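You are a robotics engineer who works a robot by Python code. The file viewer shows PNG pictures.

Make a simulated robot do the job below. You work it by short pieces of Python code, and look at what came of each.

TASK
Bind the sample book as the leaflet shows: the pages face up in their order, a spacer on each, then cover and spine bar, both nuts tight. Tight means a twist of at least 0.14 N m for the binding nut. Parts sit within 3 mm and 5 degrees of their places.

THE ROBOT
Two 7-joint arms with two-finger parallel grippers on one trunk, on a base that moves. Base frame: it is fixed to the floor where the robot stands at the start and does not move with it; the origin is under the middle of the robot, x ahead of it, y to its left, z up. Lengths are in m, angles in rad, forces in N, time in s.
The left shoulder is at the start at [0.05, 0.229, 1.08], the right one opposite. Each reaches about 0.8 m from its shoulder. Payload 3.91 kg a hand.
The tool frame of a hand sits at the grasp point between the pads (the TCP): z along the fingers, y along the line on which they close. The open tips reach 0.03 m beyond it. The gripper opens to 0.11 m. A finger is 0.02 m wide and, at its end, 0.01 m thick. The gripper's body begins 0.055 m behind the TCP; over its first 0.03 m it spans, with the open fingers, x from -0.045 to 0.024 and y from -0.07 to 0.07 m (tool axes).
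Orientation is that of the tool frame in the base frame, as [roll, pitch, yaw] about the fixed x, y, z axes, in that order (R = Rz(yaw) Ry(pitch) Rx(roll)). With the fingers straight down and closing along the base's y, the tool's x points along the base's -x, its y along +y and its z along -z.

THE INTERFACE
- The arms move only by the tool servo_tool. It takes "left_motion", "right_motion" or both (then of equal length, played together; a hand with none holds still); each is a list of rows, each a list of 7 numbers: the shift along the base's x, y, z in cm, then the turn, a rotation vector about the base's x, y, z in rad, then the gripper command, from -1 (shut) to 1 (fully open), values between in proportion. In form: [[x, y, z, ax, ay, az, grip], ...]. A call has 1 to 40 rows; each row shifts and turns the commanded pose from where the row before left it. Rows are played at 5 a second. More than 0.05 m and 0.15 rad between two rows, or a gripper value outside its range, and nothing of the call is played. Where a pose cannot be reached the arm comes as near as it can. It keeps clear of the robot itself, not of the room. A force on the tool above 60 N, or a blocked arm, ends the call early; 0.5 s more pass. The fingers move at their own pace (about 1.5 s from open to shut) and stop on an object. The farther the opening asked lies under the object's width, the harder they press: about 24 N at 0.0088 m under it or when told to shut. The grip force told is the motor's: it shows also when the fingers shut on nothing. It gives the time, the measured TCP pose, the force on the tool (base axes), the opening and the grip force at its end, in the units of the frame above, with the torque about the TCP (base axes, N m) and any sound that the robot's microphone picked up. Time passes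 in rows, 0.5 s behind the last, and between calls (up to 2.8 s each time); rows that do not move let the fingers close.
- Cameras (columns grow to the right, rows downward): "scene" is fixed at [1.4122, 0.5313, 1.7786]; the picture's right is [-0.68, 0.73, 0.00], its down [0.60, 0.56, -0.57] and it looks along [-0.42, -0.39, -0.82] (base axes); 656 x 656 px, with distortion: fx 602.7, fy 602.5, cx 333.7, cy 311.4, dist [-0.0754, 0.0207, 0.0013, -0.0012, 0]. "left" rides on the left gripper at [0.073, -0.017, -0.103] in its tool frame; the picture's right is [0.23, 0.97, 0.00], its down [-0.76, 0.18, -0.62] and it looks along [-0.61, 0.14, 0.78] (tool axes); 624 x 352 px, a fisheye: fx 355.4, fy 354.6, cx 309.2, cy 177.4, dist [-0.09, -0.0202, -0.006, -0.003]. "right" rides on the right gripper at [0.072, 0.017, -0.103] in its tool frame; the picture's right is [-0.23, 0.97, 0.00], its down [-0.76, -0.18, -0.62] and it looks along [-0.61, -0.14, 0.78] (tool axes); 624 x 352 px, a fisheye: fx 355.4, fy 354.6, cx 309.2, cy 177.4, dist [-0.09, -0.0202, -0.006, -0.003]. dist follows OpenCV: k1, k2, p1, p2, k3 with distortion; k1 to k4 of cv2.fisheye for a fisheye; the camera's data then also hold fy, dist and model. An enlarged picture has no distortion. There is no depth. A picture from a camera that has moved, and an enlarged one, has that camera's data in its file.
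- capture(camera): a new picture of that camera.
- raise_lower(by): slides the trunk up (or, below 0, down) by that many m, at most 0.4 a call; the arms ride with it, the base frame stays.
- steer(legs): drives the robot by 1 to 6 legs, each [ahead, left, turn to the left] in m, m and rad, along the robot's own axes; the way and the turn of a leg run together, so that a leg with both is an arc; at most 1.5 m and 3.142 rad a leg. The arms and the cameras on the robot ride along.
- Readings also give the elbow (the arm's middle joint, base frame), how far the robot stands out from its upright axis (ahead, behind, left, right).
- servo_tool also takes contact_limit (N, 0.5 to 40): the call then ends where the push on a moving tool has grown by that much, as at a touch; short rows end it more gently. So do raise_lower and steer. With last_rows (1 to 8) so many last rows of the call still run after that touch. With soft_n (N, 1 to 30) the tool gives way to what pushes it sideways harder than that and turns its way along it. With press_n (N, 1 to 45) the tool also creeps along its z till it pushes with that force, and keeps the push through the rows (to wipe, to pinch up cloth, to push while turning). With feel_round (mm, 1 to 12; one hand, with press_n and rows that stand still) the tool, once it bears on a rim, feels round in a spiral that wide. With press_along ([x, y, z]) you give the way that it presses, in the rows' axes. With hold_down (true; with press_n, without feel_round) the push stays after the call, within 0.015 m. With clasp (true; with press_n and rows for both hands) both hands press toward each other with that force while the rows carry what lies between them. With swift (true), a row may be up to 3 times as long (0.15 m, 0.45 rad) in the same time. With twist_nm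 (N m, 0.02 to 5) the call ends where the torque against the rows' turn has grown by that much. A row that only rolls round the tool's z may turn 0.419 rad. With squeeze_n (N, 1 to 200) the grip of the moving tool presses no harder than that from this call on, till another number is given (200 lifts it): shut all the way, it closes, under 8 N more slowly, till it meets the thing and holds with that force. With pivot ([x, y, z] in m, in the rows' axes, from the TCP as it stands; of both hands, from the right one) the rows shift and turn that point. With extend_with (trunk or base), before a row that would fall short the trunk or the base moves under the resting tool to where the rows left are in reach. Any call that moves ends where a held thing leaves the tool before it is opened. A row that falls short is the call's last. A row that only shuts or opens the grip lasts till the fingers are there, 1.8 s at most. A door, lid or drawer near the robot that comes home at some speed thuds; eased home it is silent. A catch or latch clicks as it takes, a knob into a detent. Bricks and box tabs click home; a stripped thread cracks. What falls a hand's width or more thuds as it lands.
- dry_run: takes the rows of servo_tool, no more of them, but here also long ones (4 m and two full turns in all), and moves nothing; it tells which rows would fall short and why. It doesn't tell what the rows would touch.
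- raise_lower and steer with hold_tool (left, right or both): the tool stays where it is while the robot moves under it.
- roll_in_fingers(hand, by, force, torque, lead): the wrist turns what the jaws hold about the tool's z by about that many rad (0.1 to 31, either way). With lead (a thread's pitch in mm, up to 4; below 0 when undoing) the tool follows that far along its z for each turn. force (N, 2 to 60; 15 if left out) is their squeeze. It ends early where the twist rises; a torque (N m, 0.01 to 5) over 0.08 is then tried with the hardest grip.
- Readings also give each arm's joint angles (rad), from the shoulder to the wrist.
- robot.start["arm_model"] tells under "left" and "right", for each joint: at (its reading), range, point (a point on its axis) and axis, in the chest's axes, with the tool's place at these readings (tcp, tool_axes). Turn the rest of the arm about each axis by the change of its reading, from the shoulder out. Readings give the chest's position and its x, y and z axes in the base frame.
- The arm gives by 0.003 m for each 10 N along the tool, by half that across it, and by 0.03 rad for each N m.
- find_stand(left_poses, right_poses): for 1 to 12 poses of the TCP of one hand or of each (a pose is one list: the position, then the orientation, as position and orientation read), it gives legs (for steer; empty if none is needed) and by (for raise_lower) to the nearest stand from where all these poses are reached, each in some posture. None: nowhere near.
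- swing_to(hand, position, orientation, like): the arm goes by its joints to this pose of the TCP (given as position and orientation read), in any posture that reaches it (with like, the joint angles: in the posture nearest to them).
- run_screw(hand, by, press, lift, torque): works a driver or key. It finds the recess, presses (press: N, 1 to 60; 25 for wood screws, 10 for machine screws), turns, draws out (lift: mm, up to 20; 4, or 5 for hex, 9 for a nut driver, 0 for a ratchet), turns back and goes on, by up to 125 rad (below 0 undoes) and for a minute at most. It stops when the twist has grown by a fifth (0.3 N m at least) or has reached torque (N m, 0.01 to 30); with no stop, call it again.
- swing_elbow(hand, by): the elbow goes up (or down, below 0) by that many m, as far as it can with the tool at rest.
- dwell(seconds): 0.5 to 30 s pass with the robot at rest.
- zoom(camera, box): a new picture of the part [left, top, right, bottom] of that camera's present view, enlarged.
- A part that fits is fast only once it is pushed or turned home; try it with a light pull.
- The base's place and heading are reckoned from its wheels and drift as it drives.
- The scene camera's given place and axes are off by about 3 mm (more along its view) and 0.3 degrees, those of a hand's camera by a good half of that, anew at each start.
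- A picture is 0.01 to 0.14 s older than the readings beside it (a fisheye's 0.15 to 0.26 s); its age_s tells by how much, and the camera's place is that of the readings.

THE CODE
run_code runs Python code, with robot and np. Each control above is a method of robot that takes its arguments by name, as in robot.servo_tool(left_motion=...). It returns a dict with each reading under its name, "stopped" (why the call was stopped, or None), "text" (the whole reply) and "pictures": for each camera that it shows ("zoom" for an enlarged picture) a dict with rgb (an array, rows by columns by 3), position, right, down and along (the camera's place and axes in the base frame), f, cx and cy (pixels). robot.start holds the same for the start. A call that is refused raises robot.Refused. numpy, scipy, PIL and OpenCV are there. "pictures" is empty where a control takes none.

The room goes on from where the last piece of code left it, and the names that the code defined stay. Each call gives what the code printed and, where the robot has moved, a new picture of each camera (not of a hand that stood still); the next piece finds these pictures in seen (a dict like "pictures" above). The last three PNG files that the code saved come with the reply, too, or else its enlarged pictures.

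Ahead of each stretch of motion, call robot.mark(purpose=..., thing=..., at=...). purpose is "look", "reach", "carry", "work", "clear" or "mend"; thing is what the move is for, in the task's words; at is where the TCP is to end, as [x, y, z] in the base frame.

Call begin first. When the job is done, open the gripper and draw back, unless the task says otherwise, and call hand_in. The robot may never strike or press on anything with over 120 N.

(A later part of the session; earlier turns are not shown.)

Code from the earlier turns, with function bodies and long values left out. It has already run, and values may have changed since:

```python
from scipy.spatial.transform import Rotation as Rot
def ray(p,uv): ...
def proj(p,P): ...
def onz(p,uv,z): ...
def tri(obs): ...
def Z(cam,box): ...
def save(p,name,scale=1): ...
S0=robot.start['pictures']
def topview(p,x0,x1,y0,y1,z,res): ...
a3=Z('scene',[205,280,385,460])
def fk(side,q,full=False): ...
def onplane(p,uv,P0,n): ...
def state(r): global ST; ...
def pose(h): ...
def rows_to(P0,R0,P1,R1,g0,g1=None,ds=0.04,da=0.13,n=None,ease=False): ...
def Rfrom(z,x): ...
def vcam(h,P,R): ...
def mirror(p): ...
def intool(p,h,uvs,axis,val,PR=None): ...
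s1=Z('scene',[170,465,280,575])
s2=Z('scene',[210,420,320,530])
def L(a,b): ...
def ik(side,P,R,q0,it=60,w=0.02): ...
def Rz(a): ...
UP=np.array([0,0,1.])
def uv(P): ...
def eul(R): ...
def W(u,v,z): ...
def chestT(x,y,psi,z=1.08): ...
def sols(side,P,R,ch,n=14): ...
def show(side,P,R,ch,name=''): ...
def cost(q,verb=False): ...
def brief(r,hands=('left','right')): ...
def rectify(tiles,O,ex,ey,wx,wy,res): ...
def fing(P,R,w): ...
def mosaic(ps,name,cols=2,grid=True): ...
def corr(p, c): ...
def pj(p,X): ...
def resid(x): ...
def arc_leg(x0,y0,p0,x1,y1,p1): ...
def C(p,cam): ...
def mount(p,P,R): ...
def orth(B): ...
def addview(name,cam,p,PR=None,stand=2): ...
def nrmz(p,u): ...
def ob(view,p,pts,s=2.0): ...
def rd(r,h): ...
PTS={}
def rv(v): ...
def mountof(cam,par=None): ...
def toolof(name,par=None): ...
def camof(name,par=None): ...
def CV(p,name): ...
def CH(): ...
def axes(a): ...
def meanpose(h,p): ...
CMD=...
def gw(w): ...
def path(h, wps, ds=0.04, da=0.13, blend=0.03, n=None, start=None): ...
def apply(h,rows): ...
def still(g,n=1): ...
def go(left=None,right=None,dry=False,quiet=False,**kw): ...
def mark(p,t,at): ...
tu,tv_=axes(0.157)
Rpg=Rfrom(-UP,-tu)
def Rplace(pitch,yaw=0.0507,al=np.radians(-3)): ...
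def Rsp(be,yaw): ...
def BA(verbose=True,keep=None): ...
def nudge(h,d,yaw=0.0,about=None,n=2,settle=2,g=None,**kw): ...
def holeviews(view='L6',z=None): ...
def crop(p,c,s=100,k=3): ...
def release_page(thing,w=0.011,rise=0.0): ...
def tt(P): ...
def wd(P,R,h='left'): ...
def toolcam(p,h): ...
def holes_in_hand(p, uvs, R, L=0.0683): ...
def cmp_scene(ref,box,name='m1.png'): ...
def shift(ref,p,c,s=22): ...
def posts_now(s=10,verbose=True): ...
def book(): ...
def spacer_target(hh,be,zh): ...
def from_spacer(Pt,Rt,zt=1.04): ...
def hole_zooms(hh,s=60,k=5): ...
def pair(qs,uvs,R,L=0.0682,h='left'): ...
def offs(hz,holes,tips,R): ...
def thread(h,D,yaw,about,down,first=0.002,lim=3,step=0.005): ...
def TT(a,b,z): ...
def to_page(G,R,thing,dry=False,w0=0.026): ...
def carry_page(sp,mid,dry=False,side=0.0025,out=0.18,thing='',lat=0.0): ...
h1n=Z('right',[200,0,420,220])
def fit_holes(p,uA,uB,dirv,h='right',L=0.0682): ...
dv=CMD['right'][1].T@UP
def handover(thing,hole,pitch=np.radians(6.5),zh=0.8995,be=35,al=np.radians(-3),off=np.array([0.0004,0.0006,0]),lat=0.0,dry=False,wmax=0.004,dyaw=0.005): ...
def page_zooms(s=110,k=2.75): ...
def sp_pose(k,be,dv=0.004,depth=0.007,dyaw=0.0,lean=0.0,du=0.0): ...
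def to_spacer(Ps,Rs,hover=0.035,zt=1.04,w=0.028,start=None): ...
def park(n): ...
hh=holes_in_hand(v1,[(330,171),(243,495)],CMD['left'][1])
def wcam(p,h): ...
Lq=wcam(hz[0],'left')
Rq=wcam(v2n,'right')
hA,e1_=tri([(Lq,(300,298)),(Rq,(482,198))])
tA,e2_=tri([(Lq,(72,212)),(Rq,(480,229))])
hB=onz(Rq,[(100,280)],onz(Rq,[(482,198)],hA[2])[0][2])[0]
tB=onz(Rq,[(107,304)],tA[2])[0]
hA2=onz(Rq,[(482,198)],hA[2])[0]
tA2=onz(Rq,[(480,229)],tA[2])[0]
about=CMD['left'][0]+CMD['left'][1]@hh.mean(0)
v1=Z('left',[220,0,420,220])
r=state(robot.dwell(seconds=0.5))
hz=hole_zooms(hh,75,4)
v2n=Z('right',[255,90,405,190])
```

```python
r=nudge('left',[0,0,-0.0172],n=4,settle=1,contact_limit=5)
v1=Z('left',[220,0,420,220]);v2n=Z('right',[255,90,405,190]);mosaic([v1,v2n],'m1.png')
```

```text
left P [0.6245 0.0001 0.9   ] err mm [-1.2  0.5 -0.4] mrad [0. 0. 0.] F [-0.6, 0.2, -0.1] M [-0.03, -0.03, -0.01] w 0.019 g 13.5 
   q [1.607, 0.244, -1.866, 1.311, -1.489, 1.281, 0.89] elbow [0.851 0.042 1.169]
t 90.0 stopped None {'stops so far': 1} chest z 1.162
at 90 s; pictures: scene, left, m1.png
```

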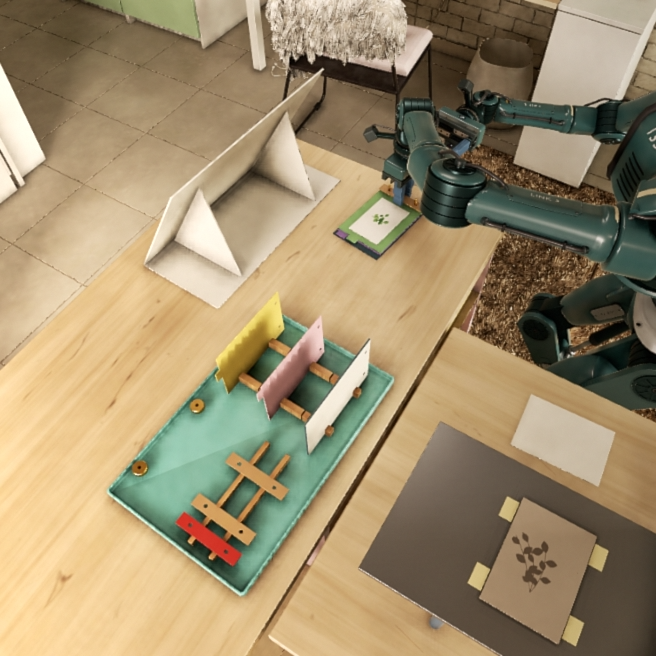

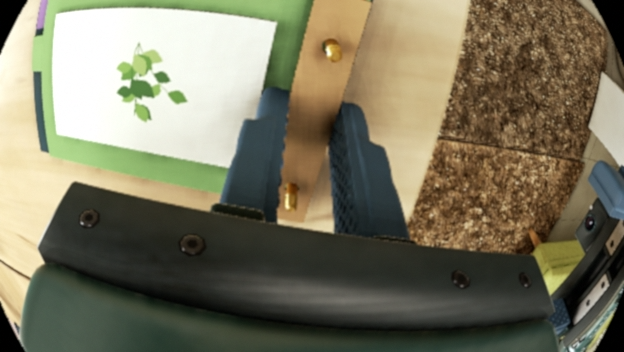

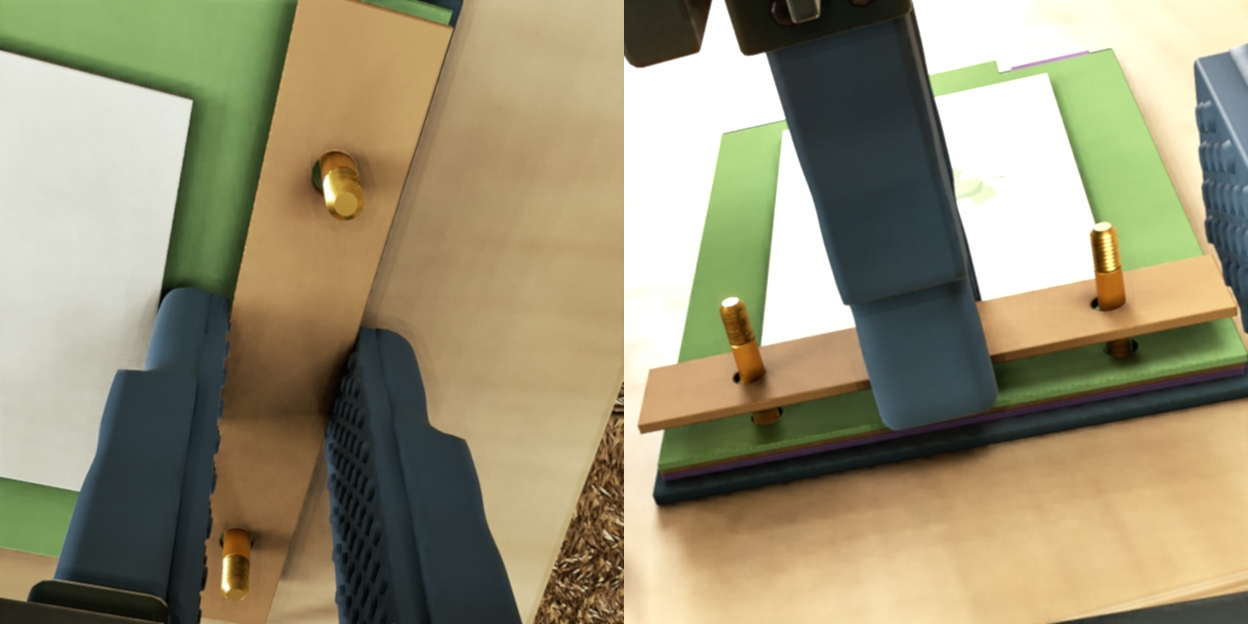

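```python
G=TT(1.0651,-0.1167+0.003,0.9755);print(wd(G,Rpg),wd(G+0.07*UP,Rpg))
to_page(G,Rpg,'yellow page',dry=True)
r=to_page(G,Rpg,'yellow page')
pn=Z('scene',[355,150,465,260])
```

```text
0.5841188674670004 0.5887145754361202
19 every row is in reach
t 91.0 stopped None {'left_mean force': [0.27, 0.07, -0.06], 'right_mean force': [0.07, 0.09, -0.37], 'stops so far': 1} chest z 1.162
left P [1.0704 0.0548 0.9742] err mm [ 0.6  0.6 -1.3] mrad [-1. -1. -0.] F [0.8, -0.1, 0.7] M [0.01, 0.06, 0.0] w 0.0185 g 0.0 
   q [1.639, 0.829, -1.731, 0.754, -1.461, 1.527, -1.724] elbow [1.01  0.127 1.174]
right P [ 0.6037 -0.0004  0.9747] err mm [ 0.4  0.  -0.3] mrad [-4. -1.  2.] F [-0.1, 0.2, 0.0] M [0.03, -0.02, 0.0] w 0.04 g 0.1 
   q [0.621, 0.351, -0.7, 1.44, -1.016, 0.801, -1.4] elbow [0.241 0.154 0.933]
t 95.1 stopped None {'stops so far': 1} chest z 1.1629
left P [1.0698 0.0556 0.9746] err mm [ 0.   1.4 -0.9] mrad [-5. -2. -2.] F [0.0, -0.9, -0.5] M [-0.21, -0.03, -0.01] w 0.0025 g 24.5 
   q [1.639, 0.833, -1.73, 0.759, -1.461, 1.522, -1.723] elbow [1.009 0.127 1.176]
t 95.9 stopped None {'left_mean force': [0.17, -0.92, 0.26], 'right_mean force': [0.09, -0.24, -0.05], 'stops so far': 1} chest z 1.1629
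at 96 s; pictures: scene, right, left, 310_zoom.png
```

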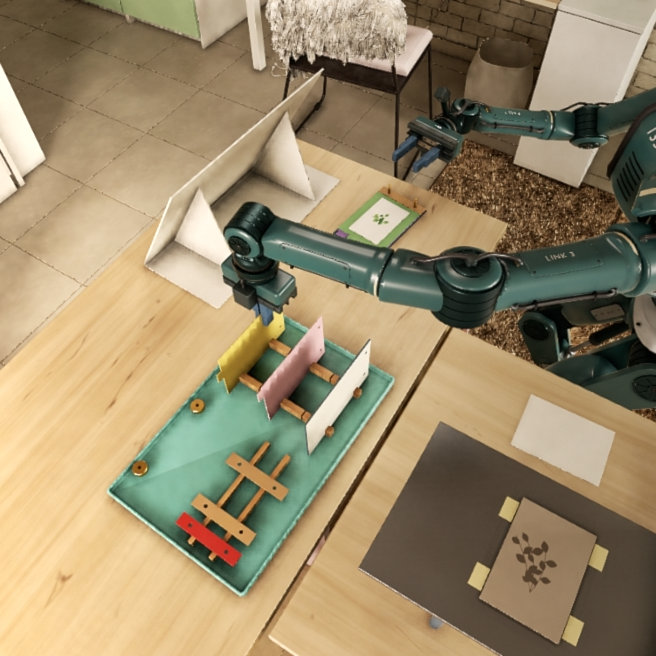

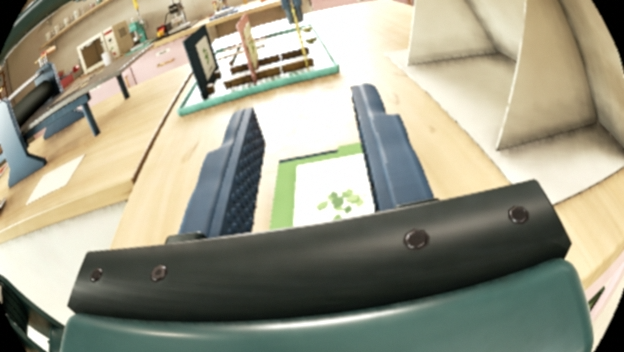

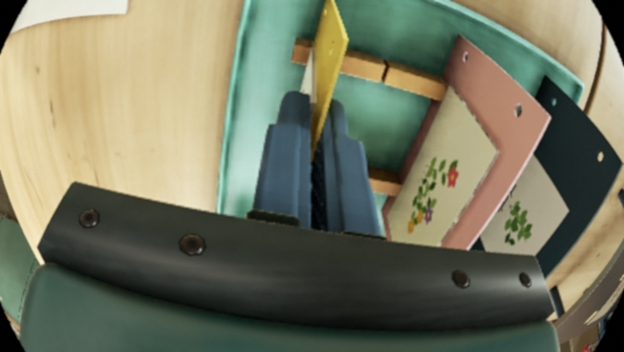

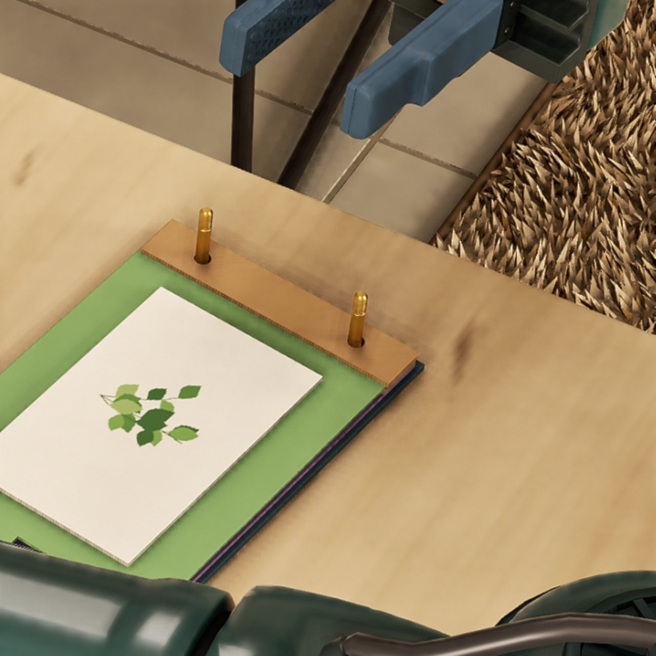

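```python
POST=posts_now();print(book())
carry_page(0.0435,0.057,dry=True,side=-0.0015,out=0.16)
r=carry_page(0.0435,0.057,thing='yellow page',side=-0.0015,out=0.16,lat=-0.0008)
h1y=Z('right',[200,0,420,220]);mosaic([h1n,h1y],'m1.png')
```

```text
[ 0.5 -2. ] 0.87 [-0.9 -0.5  0. ]
[ 1.5  -3.25] 0.56 [-1.6 -0.6  0. ]
(array([ 0.6253, -0.0004,  0.8938]), np.float64(0.061889282796606444))
19 every row is in reach
left P [0.6561 0.0033 1.0325] err mm [-0.7  1.8  0.5] mrad [ 1. -1. -0.] F [0.2, -0.3, -0.1] M [0.02, 0.03, 0.02] w 0.0025 g 24.0 
   q [1.782, 0.328, -1.705, 1.318, -1.363, 1.56, -0.778] elbow [0.877 0.054 1.221]
t 100.0 stopped None {'stops so far': 1} chest z 1.1622
at 100 s; pictures: scene, left, m1.png
```

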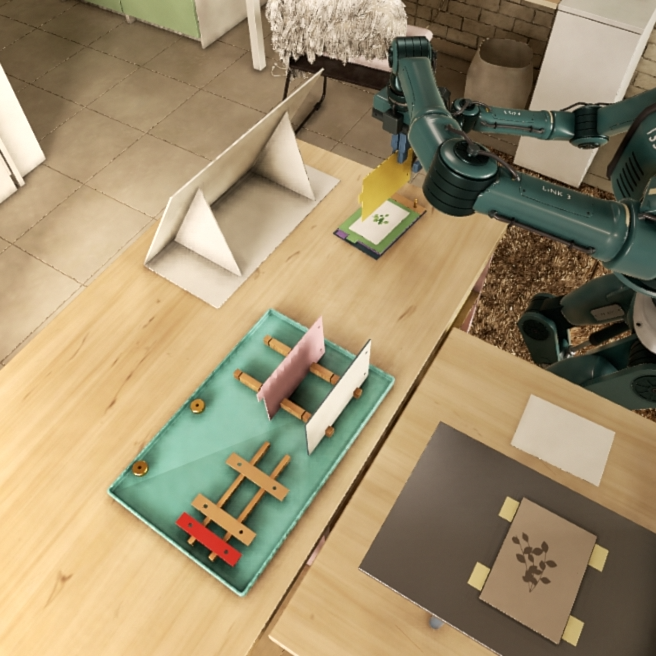

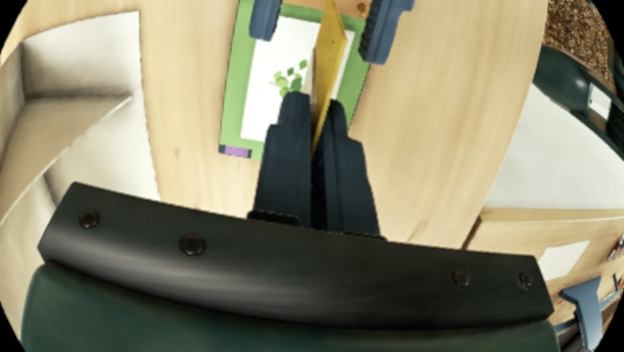

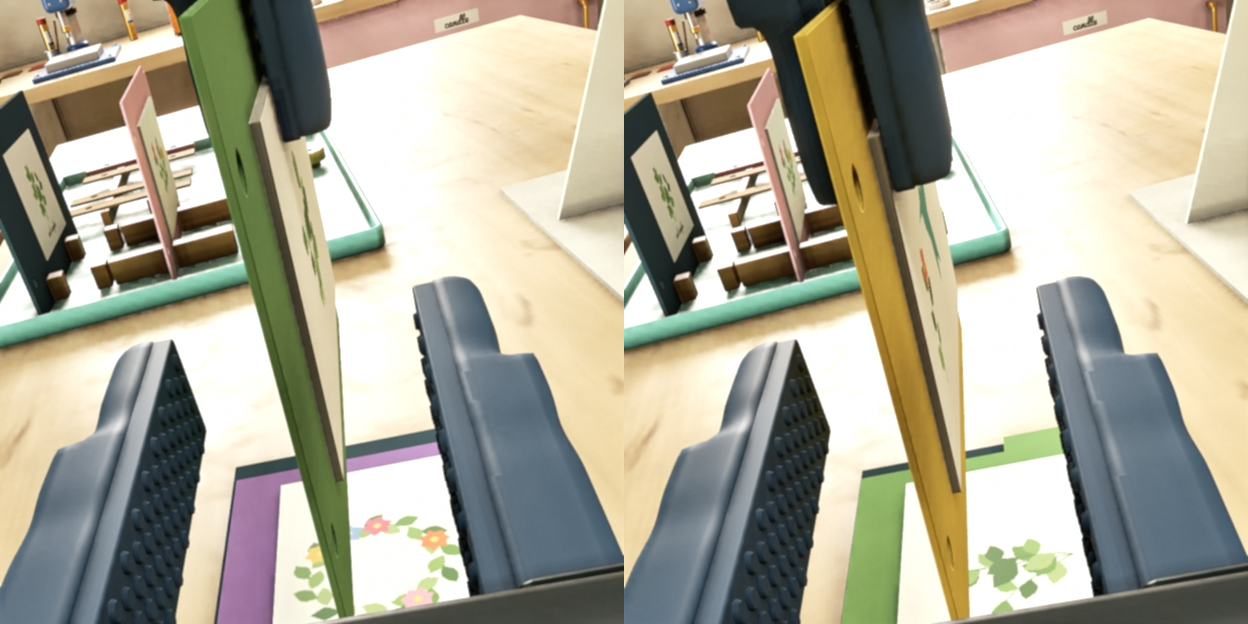

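```python
hy=fit_holes(h1y,(326,553),(234,190),dv)
hole=np.array([hy[0]+0.0008,0,hy[2]-0.0009])
kw=dict(lat=float(-hy[1]+0.0004),pitch=np.radians(5),dyaw=-0.002,zh=0.8990)
handover('yellow page',hole,dry=True,**kw)
r=handover('yellow page',hole,**kw)
hz=page_zooms();u3=Z('right',[190,0,320,110]);save(u3,'m2.png')
```

```text
holes in hand [ 0.2 -2.6 19.6] res [ 4.6 -1.3 -3.5  1. ]
17 every row is in reach
right P [0.6056 0.0009 0.9756] err mm [ 2.4 -1.7  0.6] mrad [-0. -1.  5.] F [0.6, -0.3, 0.1] M [0.17, -0.04, -0.05] w 0.0008 g 23.8 
   q [0.616, 0.354, -0.703, 1.456, -1.019, 0.791, -1.388] elbow [0.24  0.154 0.93 ]
t 100.9 stopped None {'stops so far': 1} chest z 1.1622
left F [-1.2, 0.3, -0.1] [-0.13, 0.0, 0.0]
left P [0.6131 0.0121 0.996 ] err mm [0.4 1.1 1. ] mrad [2. 1. 0.] F [-0.4, 0.5, -0.3] M [-0.03, -0.02, 0.0] w 0.0701 g 0.1 
   q [1.754, 0.426, -1.82, 1.868, -2.073, 1.201, 1.412] elbow [0.907 0.06  1.21 ]
right P [ 0.6073 -0.0026  0.8992] err mm [ 0.1  0.2 -1.4] mrad [-2.  4. -2.] F [0.0, 0.0, 0.4] M [-0.04, 0.06, 0.04] w 0.001 g 24.4 
   q [0.565, 0.225, -0.583, 1.253, -1.253, 1.005, -3.0] elbow [0.273 0.161 0.915]
t 105.5 stopped None {'left_mean force': [-0.36, 0.06, -0.31], 'right_mean force': [0.19, -0.11, -0.14], 'stops so far': 1} chest z 1.1628
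at 106 s; pictures: scene, right, left, m1.png, m2.png
```

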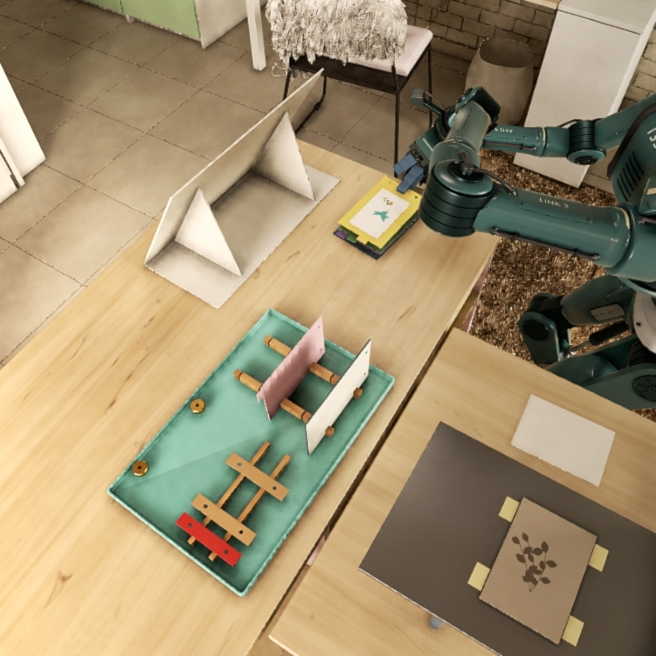

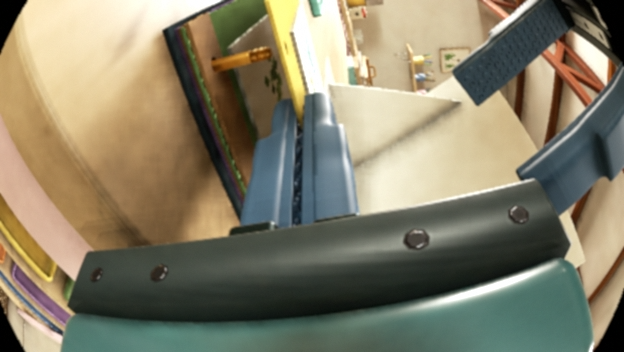

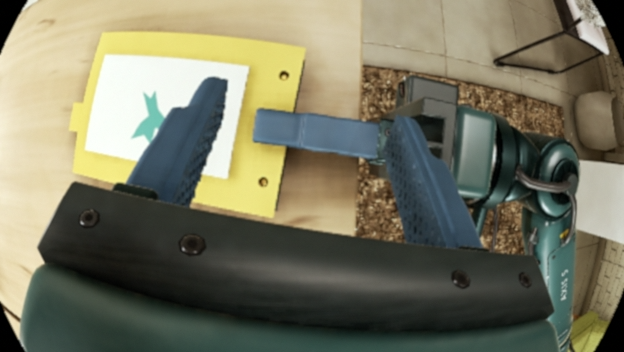

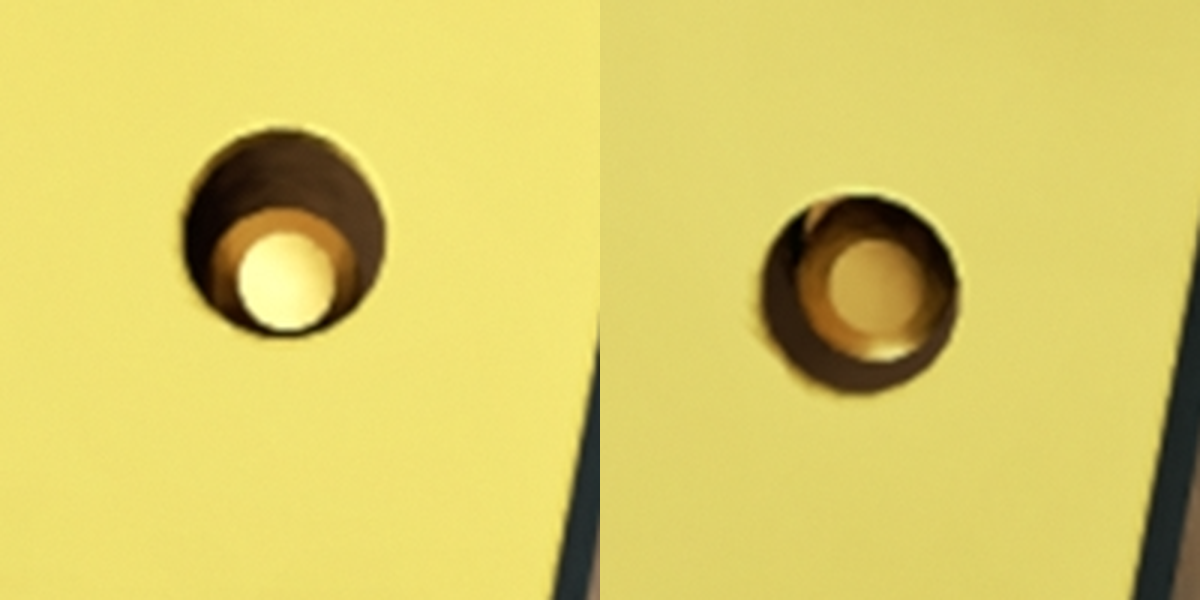

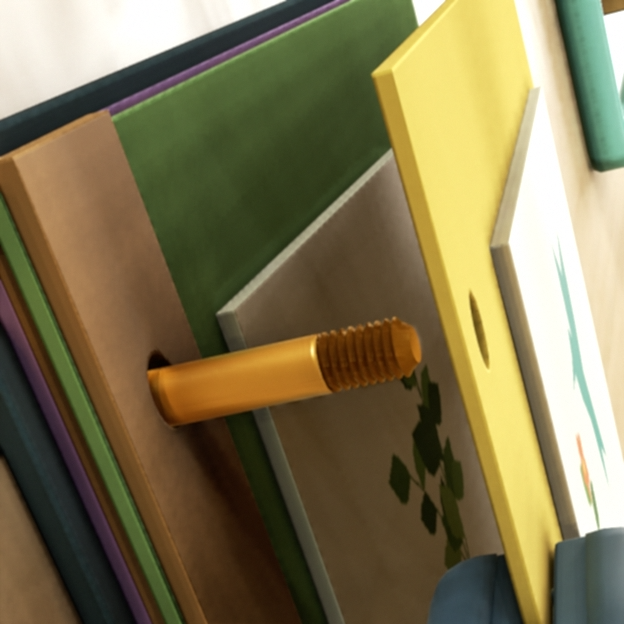

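```python
D,yw,Hh=offs(hz,[(284,232),(260,293)],[(286,281),(276,286)],CMD['left'][1])
about=CMD['right'][0]+CMD['right'][1]@hole
down=-D[2]+0.0072;print(down)
r=thread('right',D,yw,about,down,step=0.004,lim=4)
hz=page_zooms();u3=Z('right',[170,0,370,200]);save(u3,'m2.png')
```

```text
tips - holes (mm) [[-0.44, 0.18, -5.72], [-0.57, 0.17, -5.72]]
yaw 0.001842910573585578
0.012921579195442274
right P [ 0.6065 -0.003   0.8863] err mm [-0.2 -0.3 -1.4] mrad [-0.  4. -4.] F [0.1, 0.5, -1.1] M [0.02, 0.05, 0.0] w 0.001 g 23.7 
   q [0.483, 0.063, -0.321, 1.213, -1.506, 1.185, -3.005] elbow [0.321 0.177 0.898]
t 107.0 stopped None {'stops so far': 1} chest z 1.1627
at 107 s; pictures: scene, right, m1.png, m2.png
```

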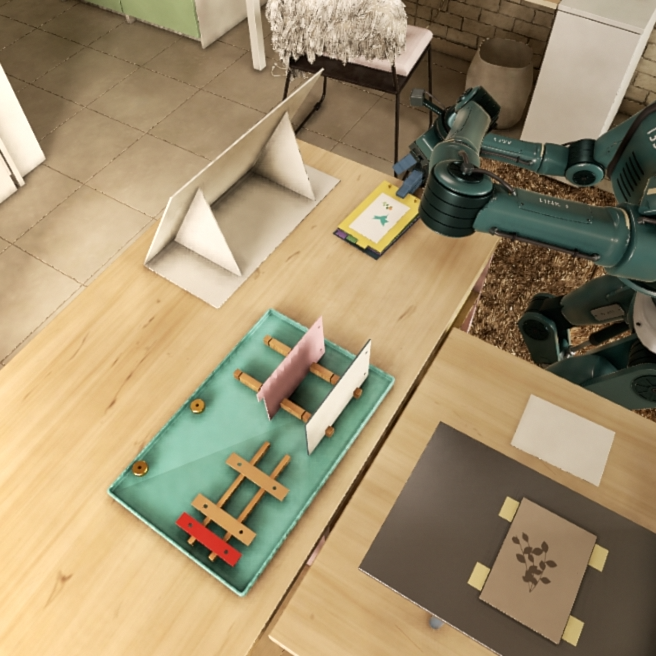

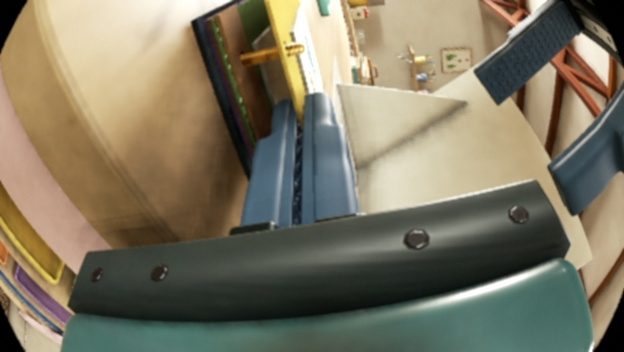

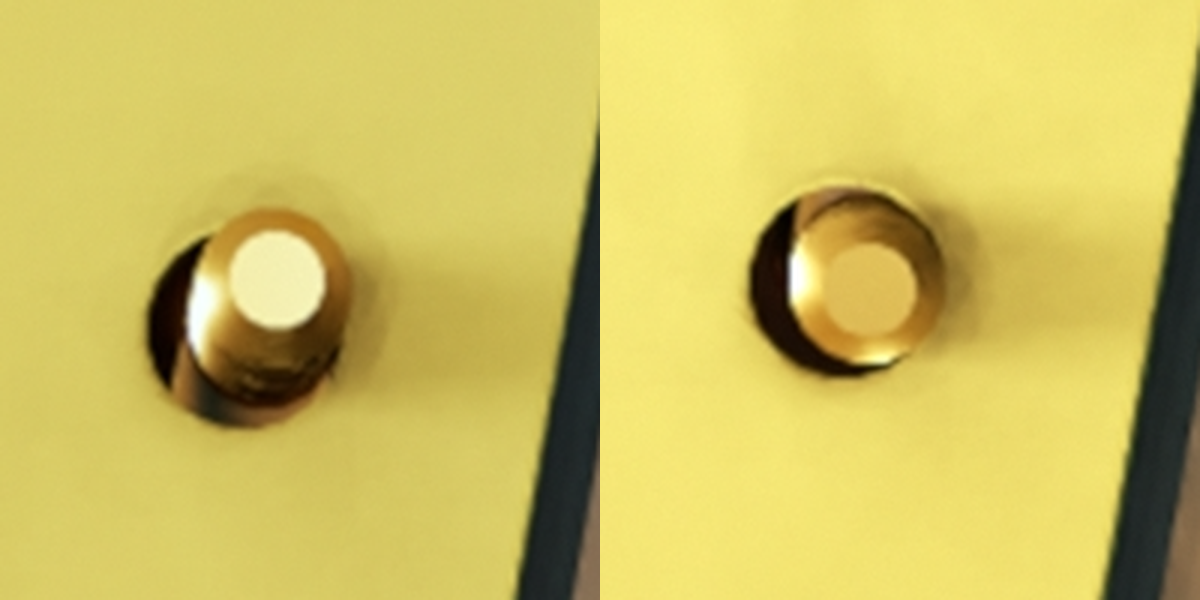

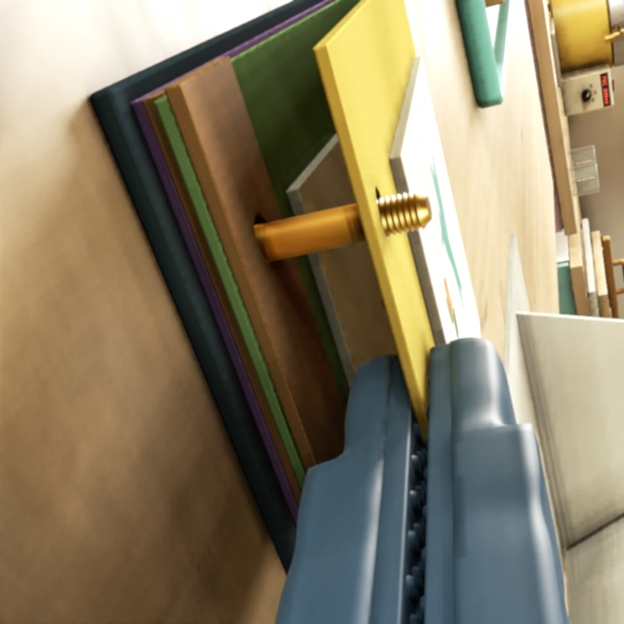

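```python
r=release_page('yellow page',w=0.008)
u3=Z('right',[150,0,330,150]);u5=Z('left',[70,10,340,230]);mosaic([u3,u5],'m1.png')
s1n=Z('scene',[170,465,280,575]);s2n=Z('scene',[210,420,320,530]);a3n=Z('scene',[205,280,385,460])
for c in((218,241),(424,392),(127,355),(336,512)): print(shift(s1,s1n,c,18))
for c in((179,260),(384,399)): print(shift(s2,s2n,c,18))
for c in((423,131),(598,213),(365,524)): print(shift(a3,a3n,c,12))
for k,be,dv_,dy,le in(('2',35,.004,0,0),('4',45,.006,0,0),('4',45,.006,4,2),('4',45,.006,6,3),('4',45,.006,8,3),('4',45,.006,10,4),('4',45,.037,4,3),('4',45,.037,0,3),('5',45,.004,20,3),('5',45,.004,24,3),('5',45,.004,28,0)):
    Ps,Rs=sp_pose(k,be,dv_,0.006,np.radians(dy),np.radians(le));print(k,be,dv_,dy,le,round(wd(Ps,Rs),4),end=' ')
    go(to_spacer(Ps,Rs)+rows_to(Ps+0.035*UP,Rs,Ps,Rs,gw(0.028)),dry=True)
```

```text
right P [ 0.5626 -0.0083  0.8909] err mm [ 0.4 -0.5 -0.7] mrad [-2.  4. -4.] F [-0.3, -1.2, 0.2] M [0.03, 0.02, 0.0] w 0.0081 g 0.0 
   q [0.452, 0.15, -0.284, 1.278, -1.452, 1.239, -2.991] elbow [0.294 0.187 0.896]
t 109.6 stopped None {'left_mean force': [-0.16, -0.03, 0.02], 'right_mean force': [0.09, -0.07, 0.87], 'stops so far': 1} chest z 1.1627
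(array([0.75, 1.25]), 0.9970732927322388)
(array([0.25, 1.75]), 0.9976345300674438)
(array([0.5, 1. ]), 0.987389326095581)
(array([0.  , 1.75]), 0.9916039109230042)
(array([1.25, 1.5 ]), 0.9805333614349365)
(array([1.  , 2.25]), 0.9927992224693298)
(array([1.5, 1.5]), 0.9675009846687317)
(array([1.75, 2.  ]), 0.994552731513977)
(array([1.25, 1.5 ]), 0.9544060230255127)
2 35 0.004 0 0 0.5696 21 every row is in reach
4 45 0.006 0 0 0.6351 23 left hand would fall short: row 19, 20, 22 (row 19: the arm is stretched; short by 0.004 m and 0.0 rad; no clear posture reaches the last pose from here; it does with the base 0.071 m ahead and 0.071 to the left; it does with the tool turned by [0.052, -0.367, 0.367] rad about the base axes; with extend_with the robot looks for a place from which the rows are in reach)
4 45 0.006 4 2 0.6207 23 left hand would fall short: row 22, 23 (row 22: the arm is stretched; short by 0.01 m and 0.0 rad; the last pose is in reach with the trunk moved by -0.05 m; with extend_with the robot looks for a place from which the rows are in reach)
4 45 0.006 6 3 0.6137 23 every row is in reach
4 45 0.006 8 3 0.6093 23 every row is in reach
4 45 0.006 10 4 0.6025 23 every row is in reach
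4 45 0.037 4 3 0.6081 23 every row is in reach
4 45 0.037 0 3 0.6175 23 left hand would fall short: row 23 (row 23: the arm is stretched; short by 0.023 m and 0.0 rad; the last pose is in reach with the trunk moved by -0.05 m; with extend_with the robot looks for a place from which the rows are in reach)
5 45 0.004 20 3 0.6171 23 left hand would fall short: row 23 (row 23: the arm is stretched; short by 0.023 m and 0.0 rad; the last pose is in reach with the trunk moved by -0.05 m; with extend_with the robot looks for a place from which the rows are in reach)
5 45 0.004 24 3 0.61 23 every row is in reach
5 45 0.004 28 0 0.6102 23 every row is in reach
at 110 s; pictures: scene, right, m1.png
```

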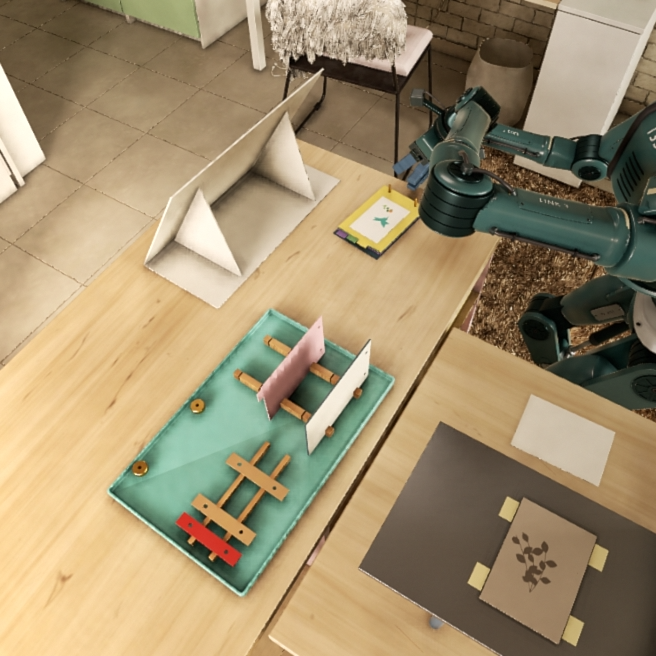

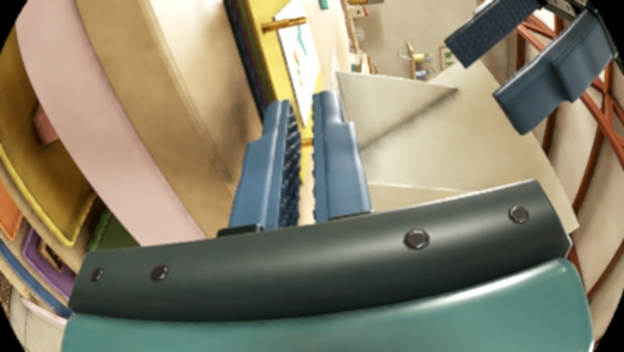

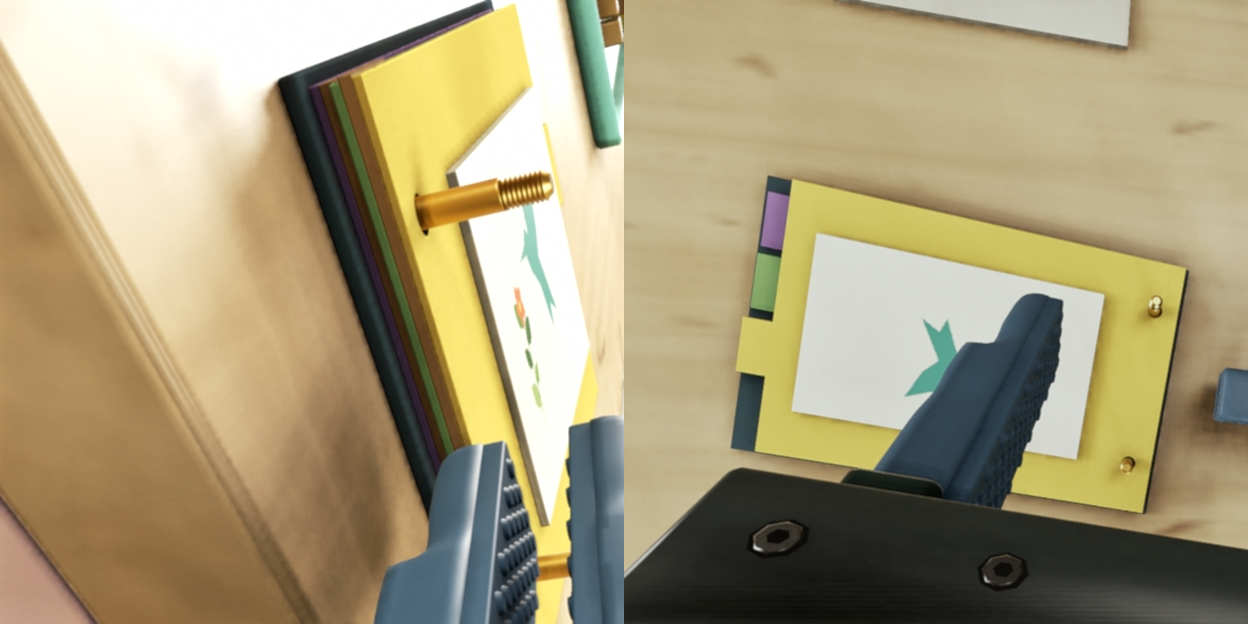

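```python
q=toolcam(S0['left'],'left')
print('rail',onplane(q,[(74,181),(531,255),(38,249),(552,317)],[0.024,0,0],[1,0,0])*1000)
for x in(0.024,0.027,0.03): print('green',onplane(q,[(45,265),(548,319),(21,320)],[x,0,0],[1,0,0])*1000)
for k in ('s2a','s2b','s4a','s4b','s5a','s5b'): PTS[k]=PTS[k]+0.0005*tv_
Ps,Rs=sp_pose('2',36,0.004,0.007)
box=np.array([[x,y,z] for x in(-0.03,0.03) for y in(-0.072,0.072) for z in(-0.055,-0.085,-0.12)])
print(tt(Ps+box@Rs.T).round(3)[[3,4,5,9,10,11]],tt(PTS['covf']))
```

```text
rail [[ 24.     -54.0848 -57.0483]
 [ 24.      52.1627 -56.8146]
 [ 24.     -53.8117 -75.6672]
 [ 24.      51.7927 -76.8357]]
green [[ 24.     -50.5312 -78.1088]
 [ 24.      49.7418 -77.1413]
 [ 24.     -52.559  -91.7378]]
green [[ 27.     -48.2805 -79.575 ]
 [ 27.      45.4098 -78.671 ]
 [ 27.     -50.1751 -92.3093]]
green [[ 30.     -46.0297 -81.0411]
 [ 30.      41.0777 -80.2007]
 [ 30.     -47.7912 -92.8807]]
[[1.2   0.091 0.927]
 [1.2   0.108 0.951]
 [1.2   0.129 0.979]
 [1.2   0.042 0.962]
 [1.2   0.06  0.986]
 [1.2   0.08  1.014]] [1.1944 0.0625 0.9769]
at 110 s; pictures: none, as the robot has not moved
```

```python
ll=to_spacer(Ps,Rs,hover=0.03,w=0.031)[:-1]
Pe=CMD['left'][0]+np.array(ll)[:,:3].sum(0)/100;Re=CMD['left'][1]
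for w_ in ll: Re=rv(w_[3:6])@Re
dd=Ps-Pe;ll+=[list(map(float,np.r_[dd*100*s,Rot.from_matrix(Rs@Re.T).as_rotvec()*s,gw(0.031)])) for s in(0.42,0.28,0.18,0.12)]
print(np.round(np.array(ll)[-6:],2))
rr=park(len(ll)-2)
go(ll,rr,dry=True)
mark('reach','spacer',Ps)
r=go(ll,rr)
print(r['left_wrist_force'])
if not r['stopped'] and abs(r['left_wrist_force'][2])<2.5:
    r=go(still(-1)+still(-1,1),squeeze_n=14)
v1=Z('left',[200,0,440,240]);save(v1,'m1.png')
```

```text
[[ 0.79  0.28 -3.33  0.    0.    0.   -0.44]
 [ 0.    0.   -4.17  0.    0.    0.   -0.44]
 [ 0.    0.   -2.14  0.    0.    0.   -0.44]
 [ 0.    0.   -1.42  0.    0.    0.   -0.44]
 [ 0.    0.   -0.92  0.    0.    0.   -0.44]
 [ 0.    0.   -0.61  0.    0.    0.   -0.44]]
23 every row is in reach
left P [1.2521 0.2337 0.8986] err mm [ 1.   0.8 -1. ] mrad [ 1. -0. -5.] F [0.0, -0.6, -0.2] M [-0.03, 0.0, 0.02] w 0.0306 g 0.0 
   q [1.48, 1.436, -1.948, 0.867, -0.705, 0.785, -1.011] elbow [1.097 0.291 1.15 ]
right P [ 0.5068 -0.0067  0.9451] err mm [ 1.8 -0.7  0.1] mrad [2. 1. 3.] F [0.4, -0.2, 0.3] M [-0.02, 0.0, 0.02] w 0.0752 g 0.1 
   q [0.374, 0.291, -0.239, 1.464, -1.232, 1.192, -1.377] elbow [0.249 0.21  0.892]
t 114.8 stopped None {'stops so far': 1} chest z 1.1647
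[0.0, -0.6, -0.2]
left P [1.2522 0.2335 0.899 ] err mm [ 1.1  0.6 -0.6] mrad [ 7.  5. -4.] F [0.2, 0.4, 1.1] M [0.0, 0.01, 0.02] w 0.0193 g 13.7 
   q [1.482, 1.429, -1.95, 0.857, -0.709, 0.798, -1.005] elbow [1.096 0.289 1.151]
t 116.0 stopped None {'left_mean force': [0.0, 0.07, -0.03], 'right_mean force': [-0.1, -0.2, 0.04], 'stops so far': 1} chest z 1.1647
at 116 s; pictures: scene, right, left, m1.png
```

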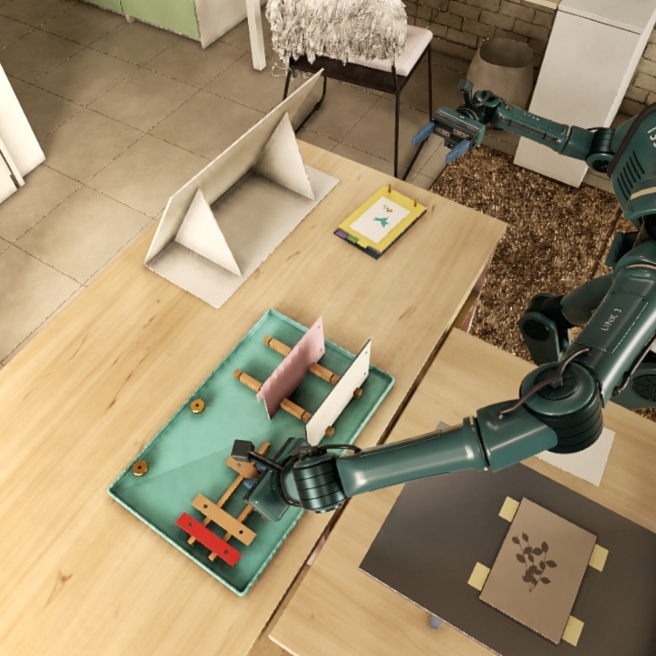

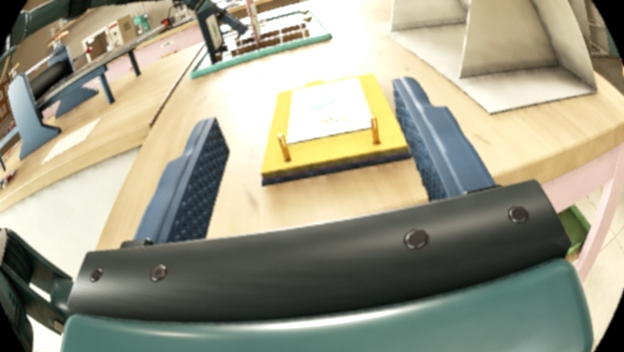

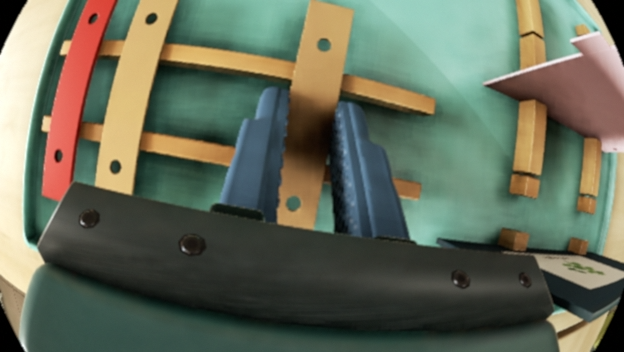

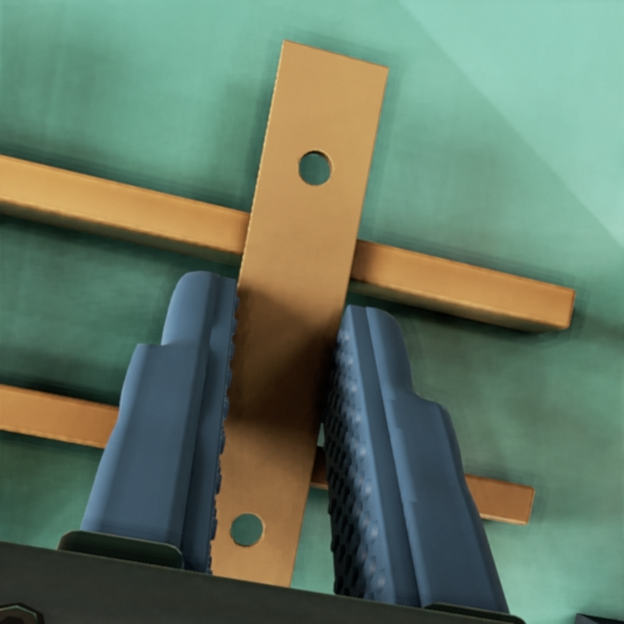

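```python
POST=posts_now();print(book())
hh=holes_in_hand(v1,[(315,168),(247,529)],CMD['left'][1]);print(hh*1000)
P,R=meanpose('left',v1);print(P+hh@R.T)
Pt,Rt=spacer_target(hh,36,0.8995);Pt=Pt+[0.0015,0.0002,0]
ll=from_spacer(Pt,Rt);go(ll,dry=True)
mark('carry','spacer',Pt-0.02*UP)
r=go(ll)
hz=hole_zooms(hh,75,4);v2n=Z('right',[255,90,405,190]);save(v2n,'m2.png')
```

```text
[ 2.25 -3.5 ] 0.89 [-2.  -0.6  0. ]
[ 3.  -4.5] 0.81 [-2.5 -0.6  0. ]
(array([ 0.6243, -0.0004,  0.8938]), np.float64(0.059243802938344234))
[[ 27.483   -0.1566  45.647 ]
 [-27.7729  -0.091    5.5013]]
[[1.2605 0.1849 0.8776]
 [1.2498 0.2524 0.8781]]
26 every row is in reach
left P [0.6245 0.0163 0.9176] err mm [-0.3  1.6 -2.7] mrad [ 7. -4.  5.] F [-0.6, -0.4, -0.1] M [-0.01, 0.01, -0.01] w 0.0193 g 13.8 
   q [1.541, 0.452, -1.829, 1.859, -2.316, 1.185, 1.459] elbow [0.913 0.062 1.151]
t 121.4 stopped None {'left_mean force': [0.25, -0.17, -0.25], 'right_mean force': [0.31, -0.05, 0.05], 'stops so far': 1} chest z 1.1626
at 121 s; pictures: scene, left, m1.png, m2.png
```

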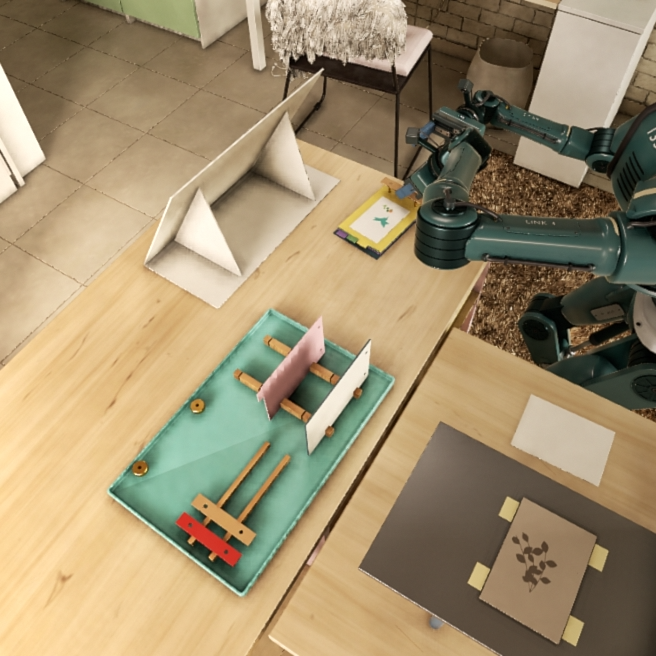

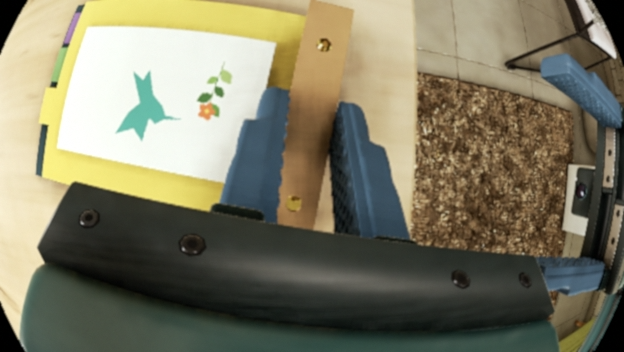

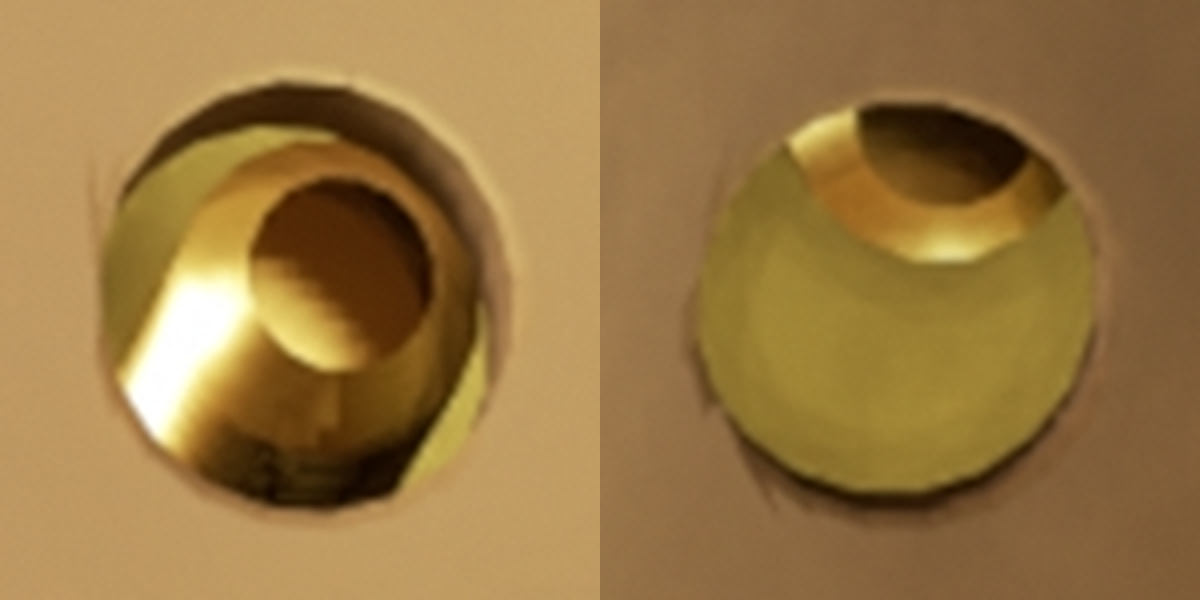

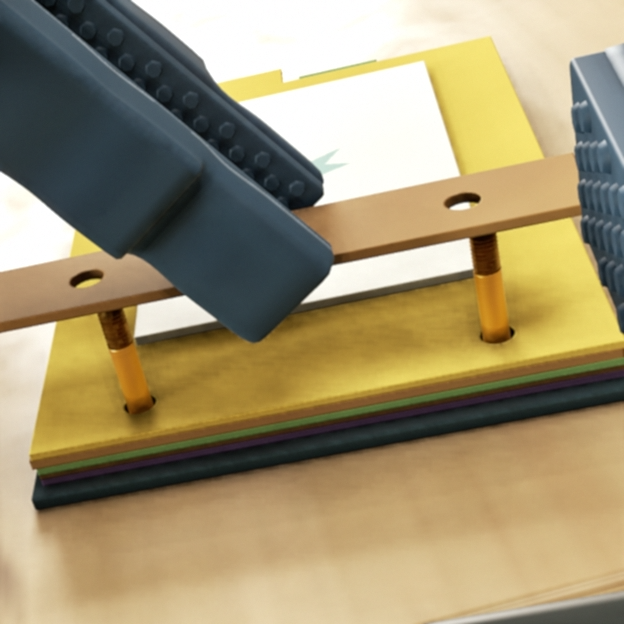

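```python
D,yw,Hh=offs(hz,[(306,293),(298,302)],[(340,274),(345,113)],CMD['left'][1])
about=CMD['left'][0]+CMD['left'][1]@Hh.mean(0)
down=-D[2]+0.0118;print(down)
r=thread('left',D,yw,about,down,first=0.0005,lim=4.5)
v1=Z('left',[220,0,420,220]);v2n=Z('right',[255,90,405,190]);mosaic([v1,v2n],'m1.png')
```

```text
tips - holes (mm) [[-0.97, -2.53, -5.66], [-0.67, -2.51, -5.66]]
yaw -0.004364362602964245
0.017464807067475347
left P [0.6243 0.0144 0.9021] err mm [ 0.2  2.2 -0.7] mrad [ 7. -4.  7.] F [0.3, -0.4, -0.9] M [0.0, 0.0, -0.04] w 0.0193 g 13.4 
   q [1.508, 0.443, -1.84, 1.833, -2.351, 1.166, 1.464] elbow [0.911 0.062 1.139]
t 122.8 stopped None {'stops so far': 1} chest z 1.1626
at 123 s; pictures: scene, left, m1.png
```

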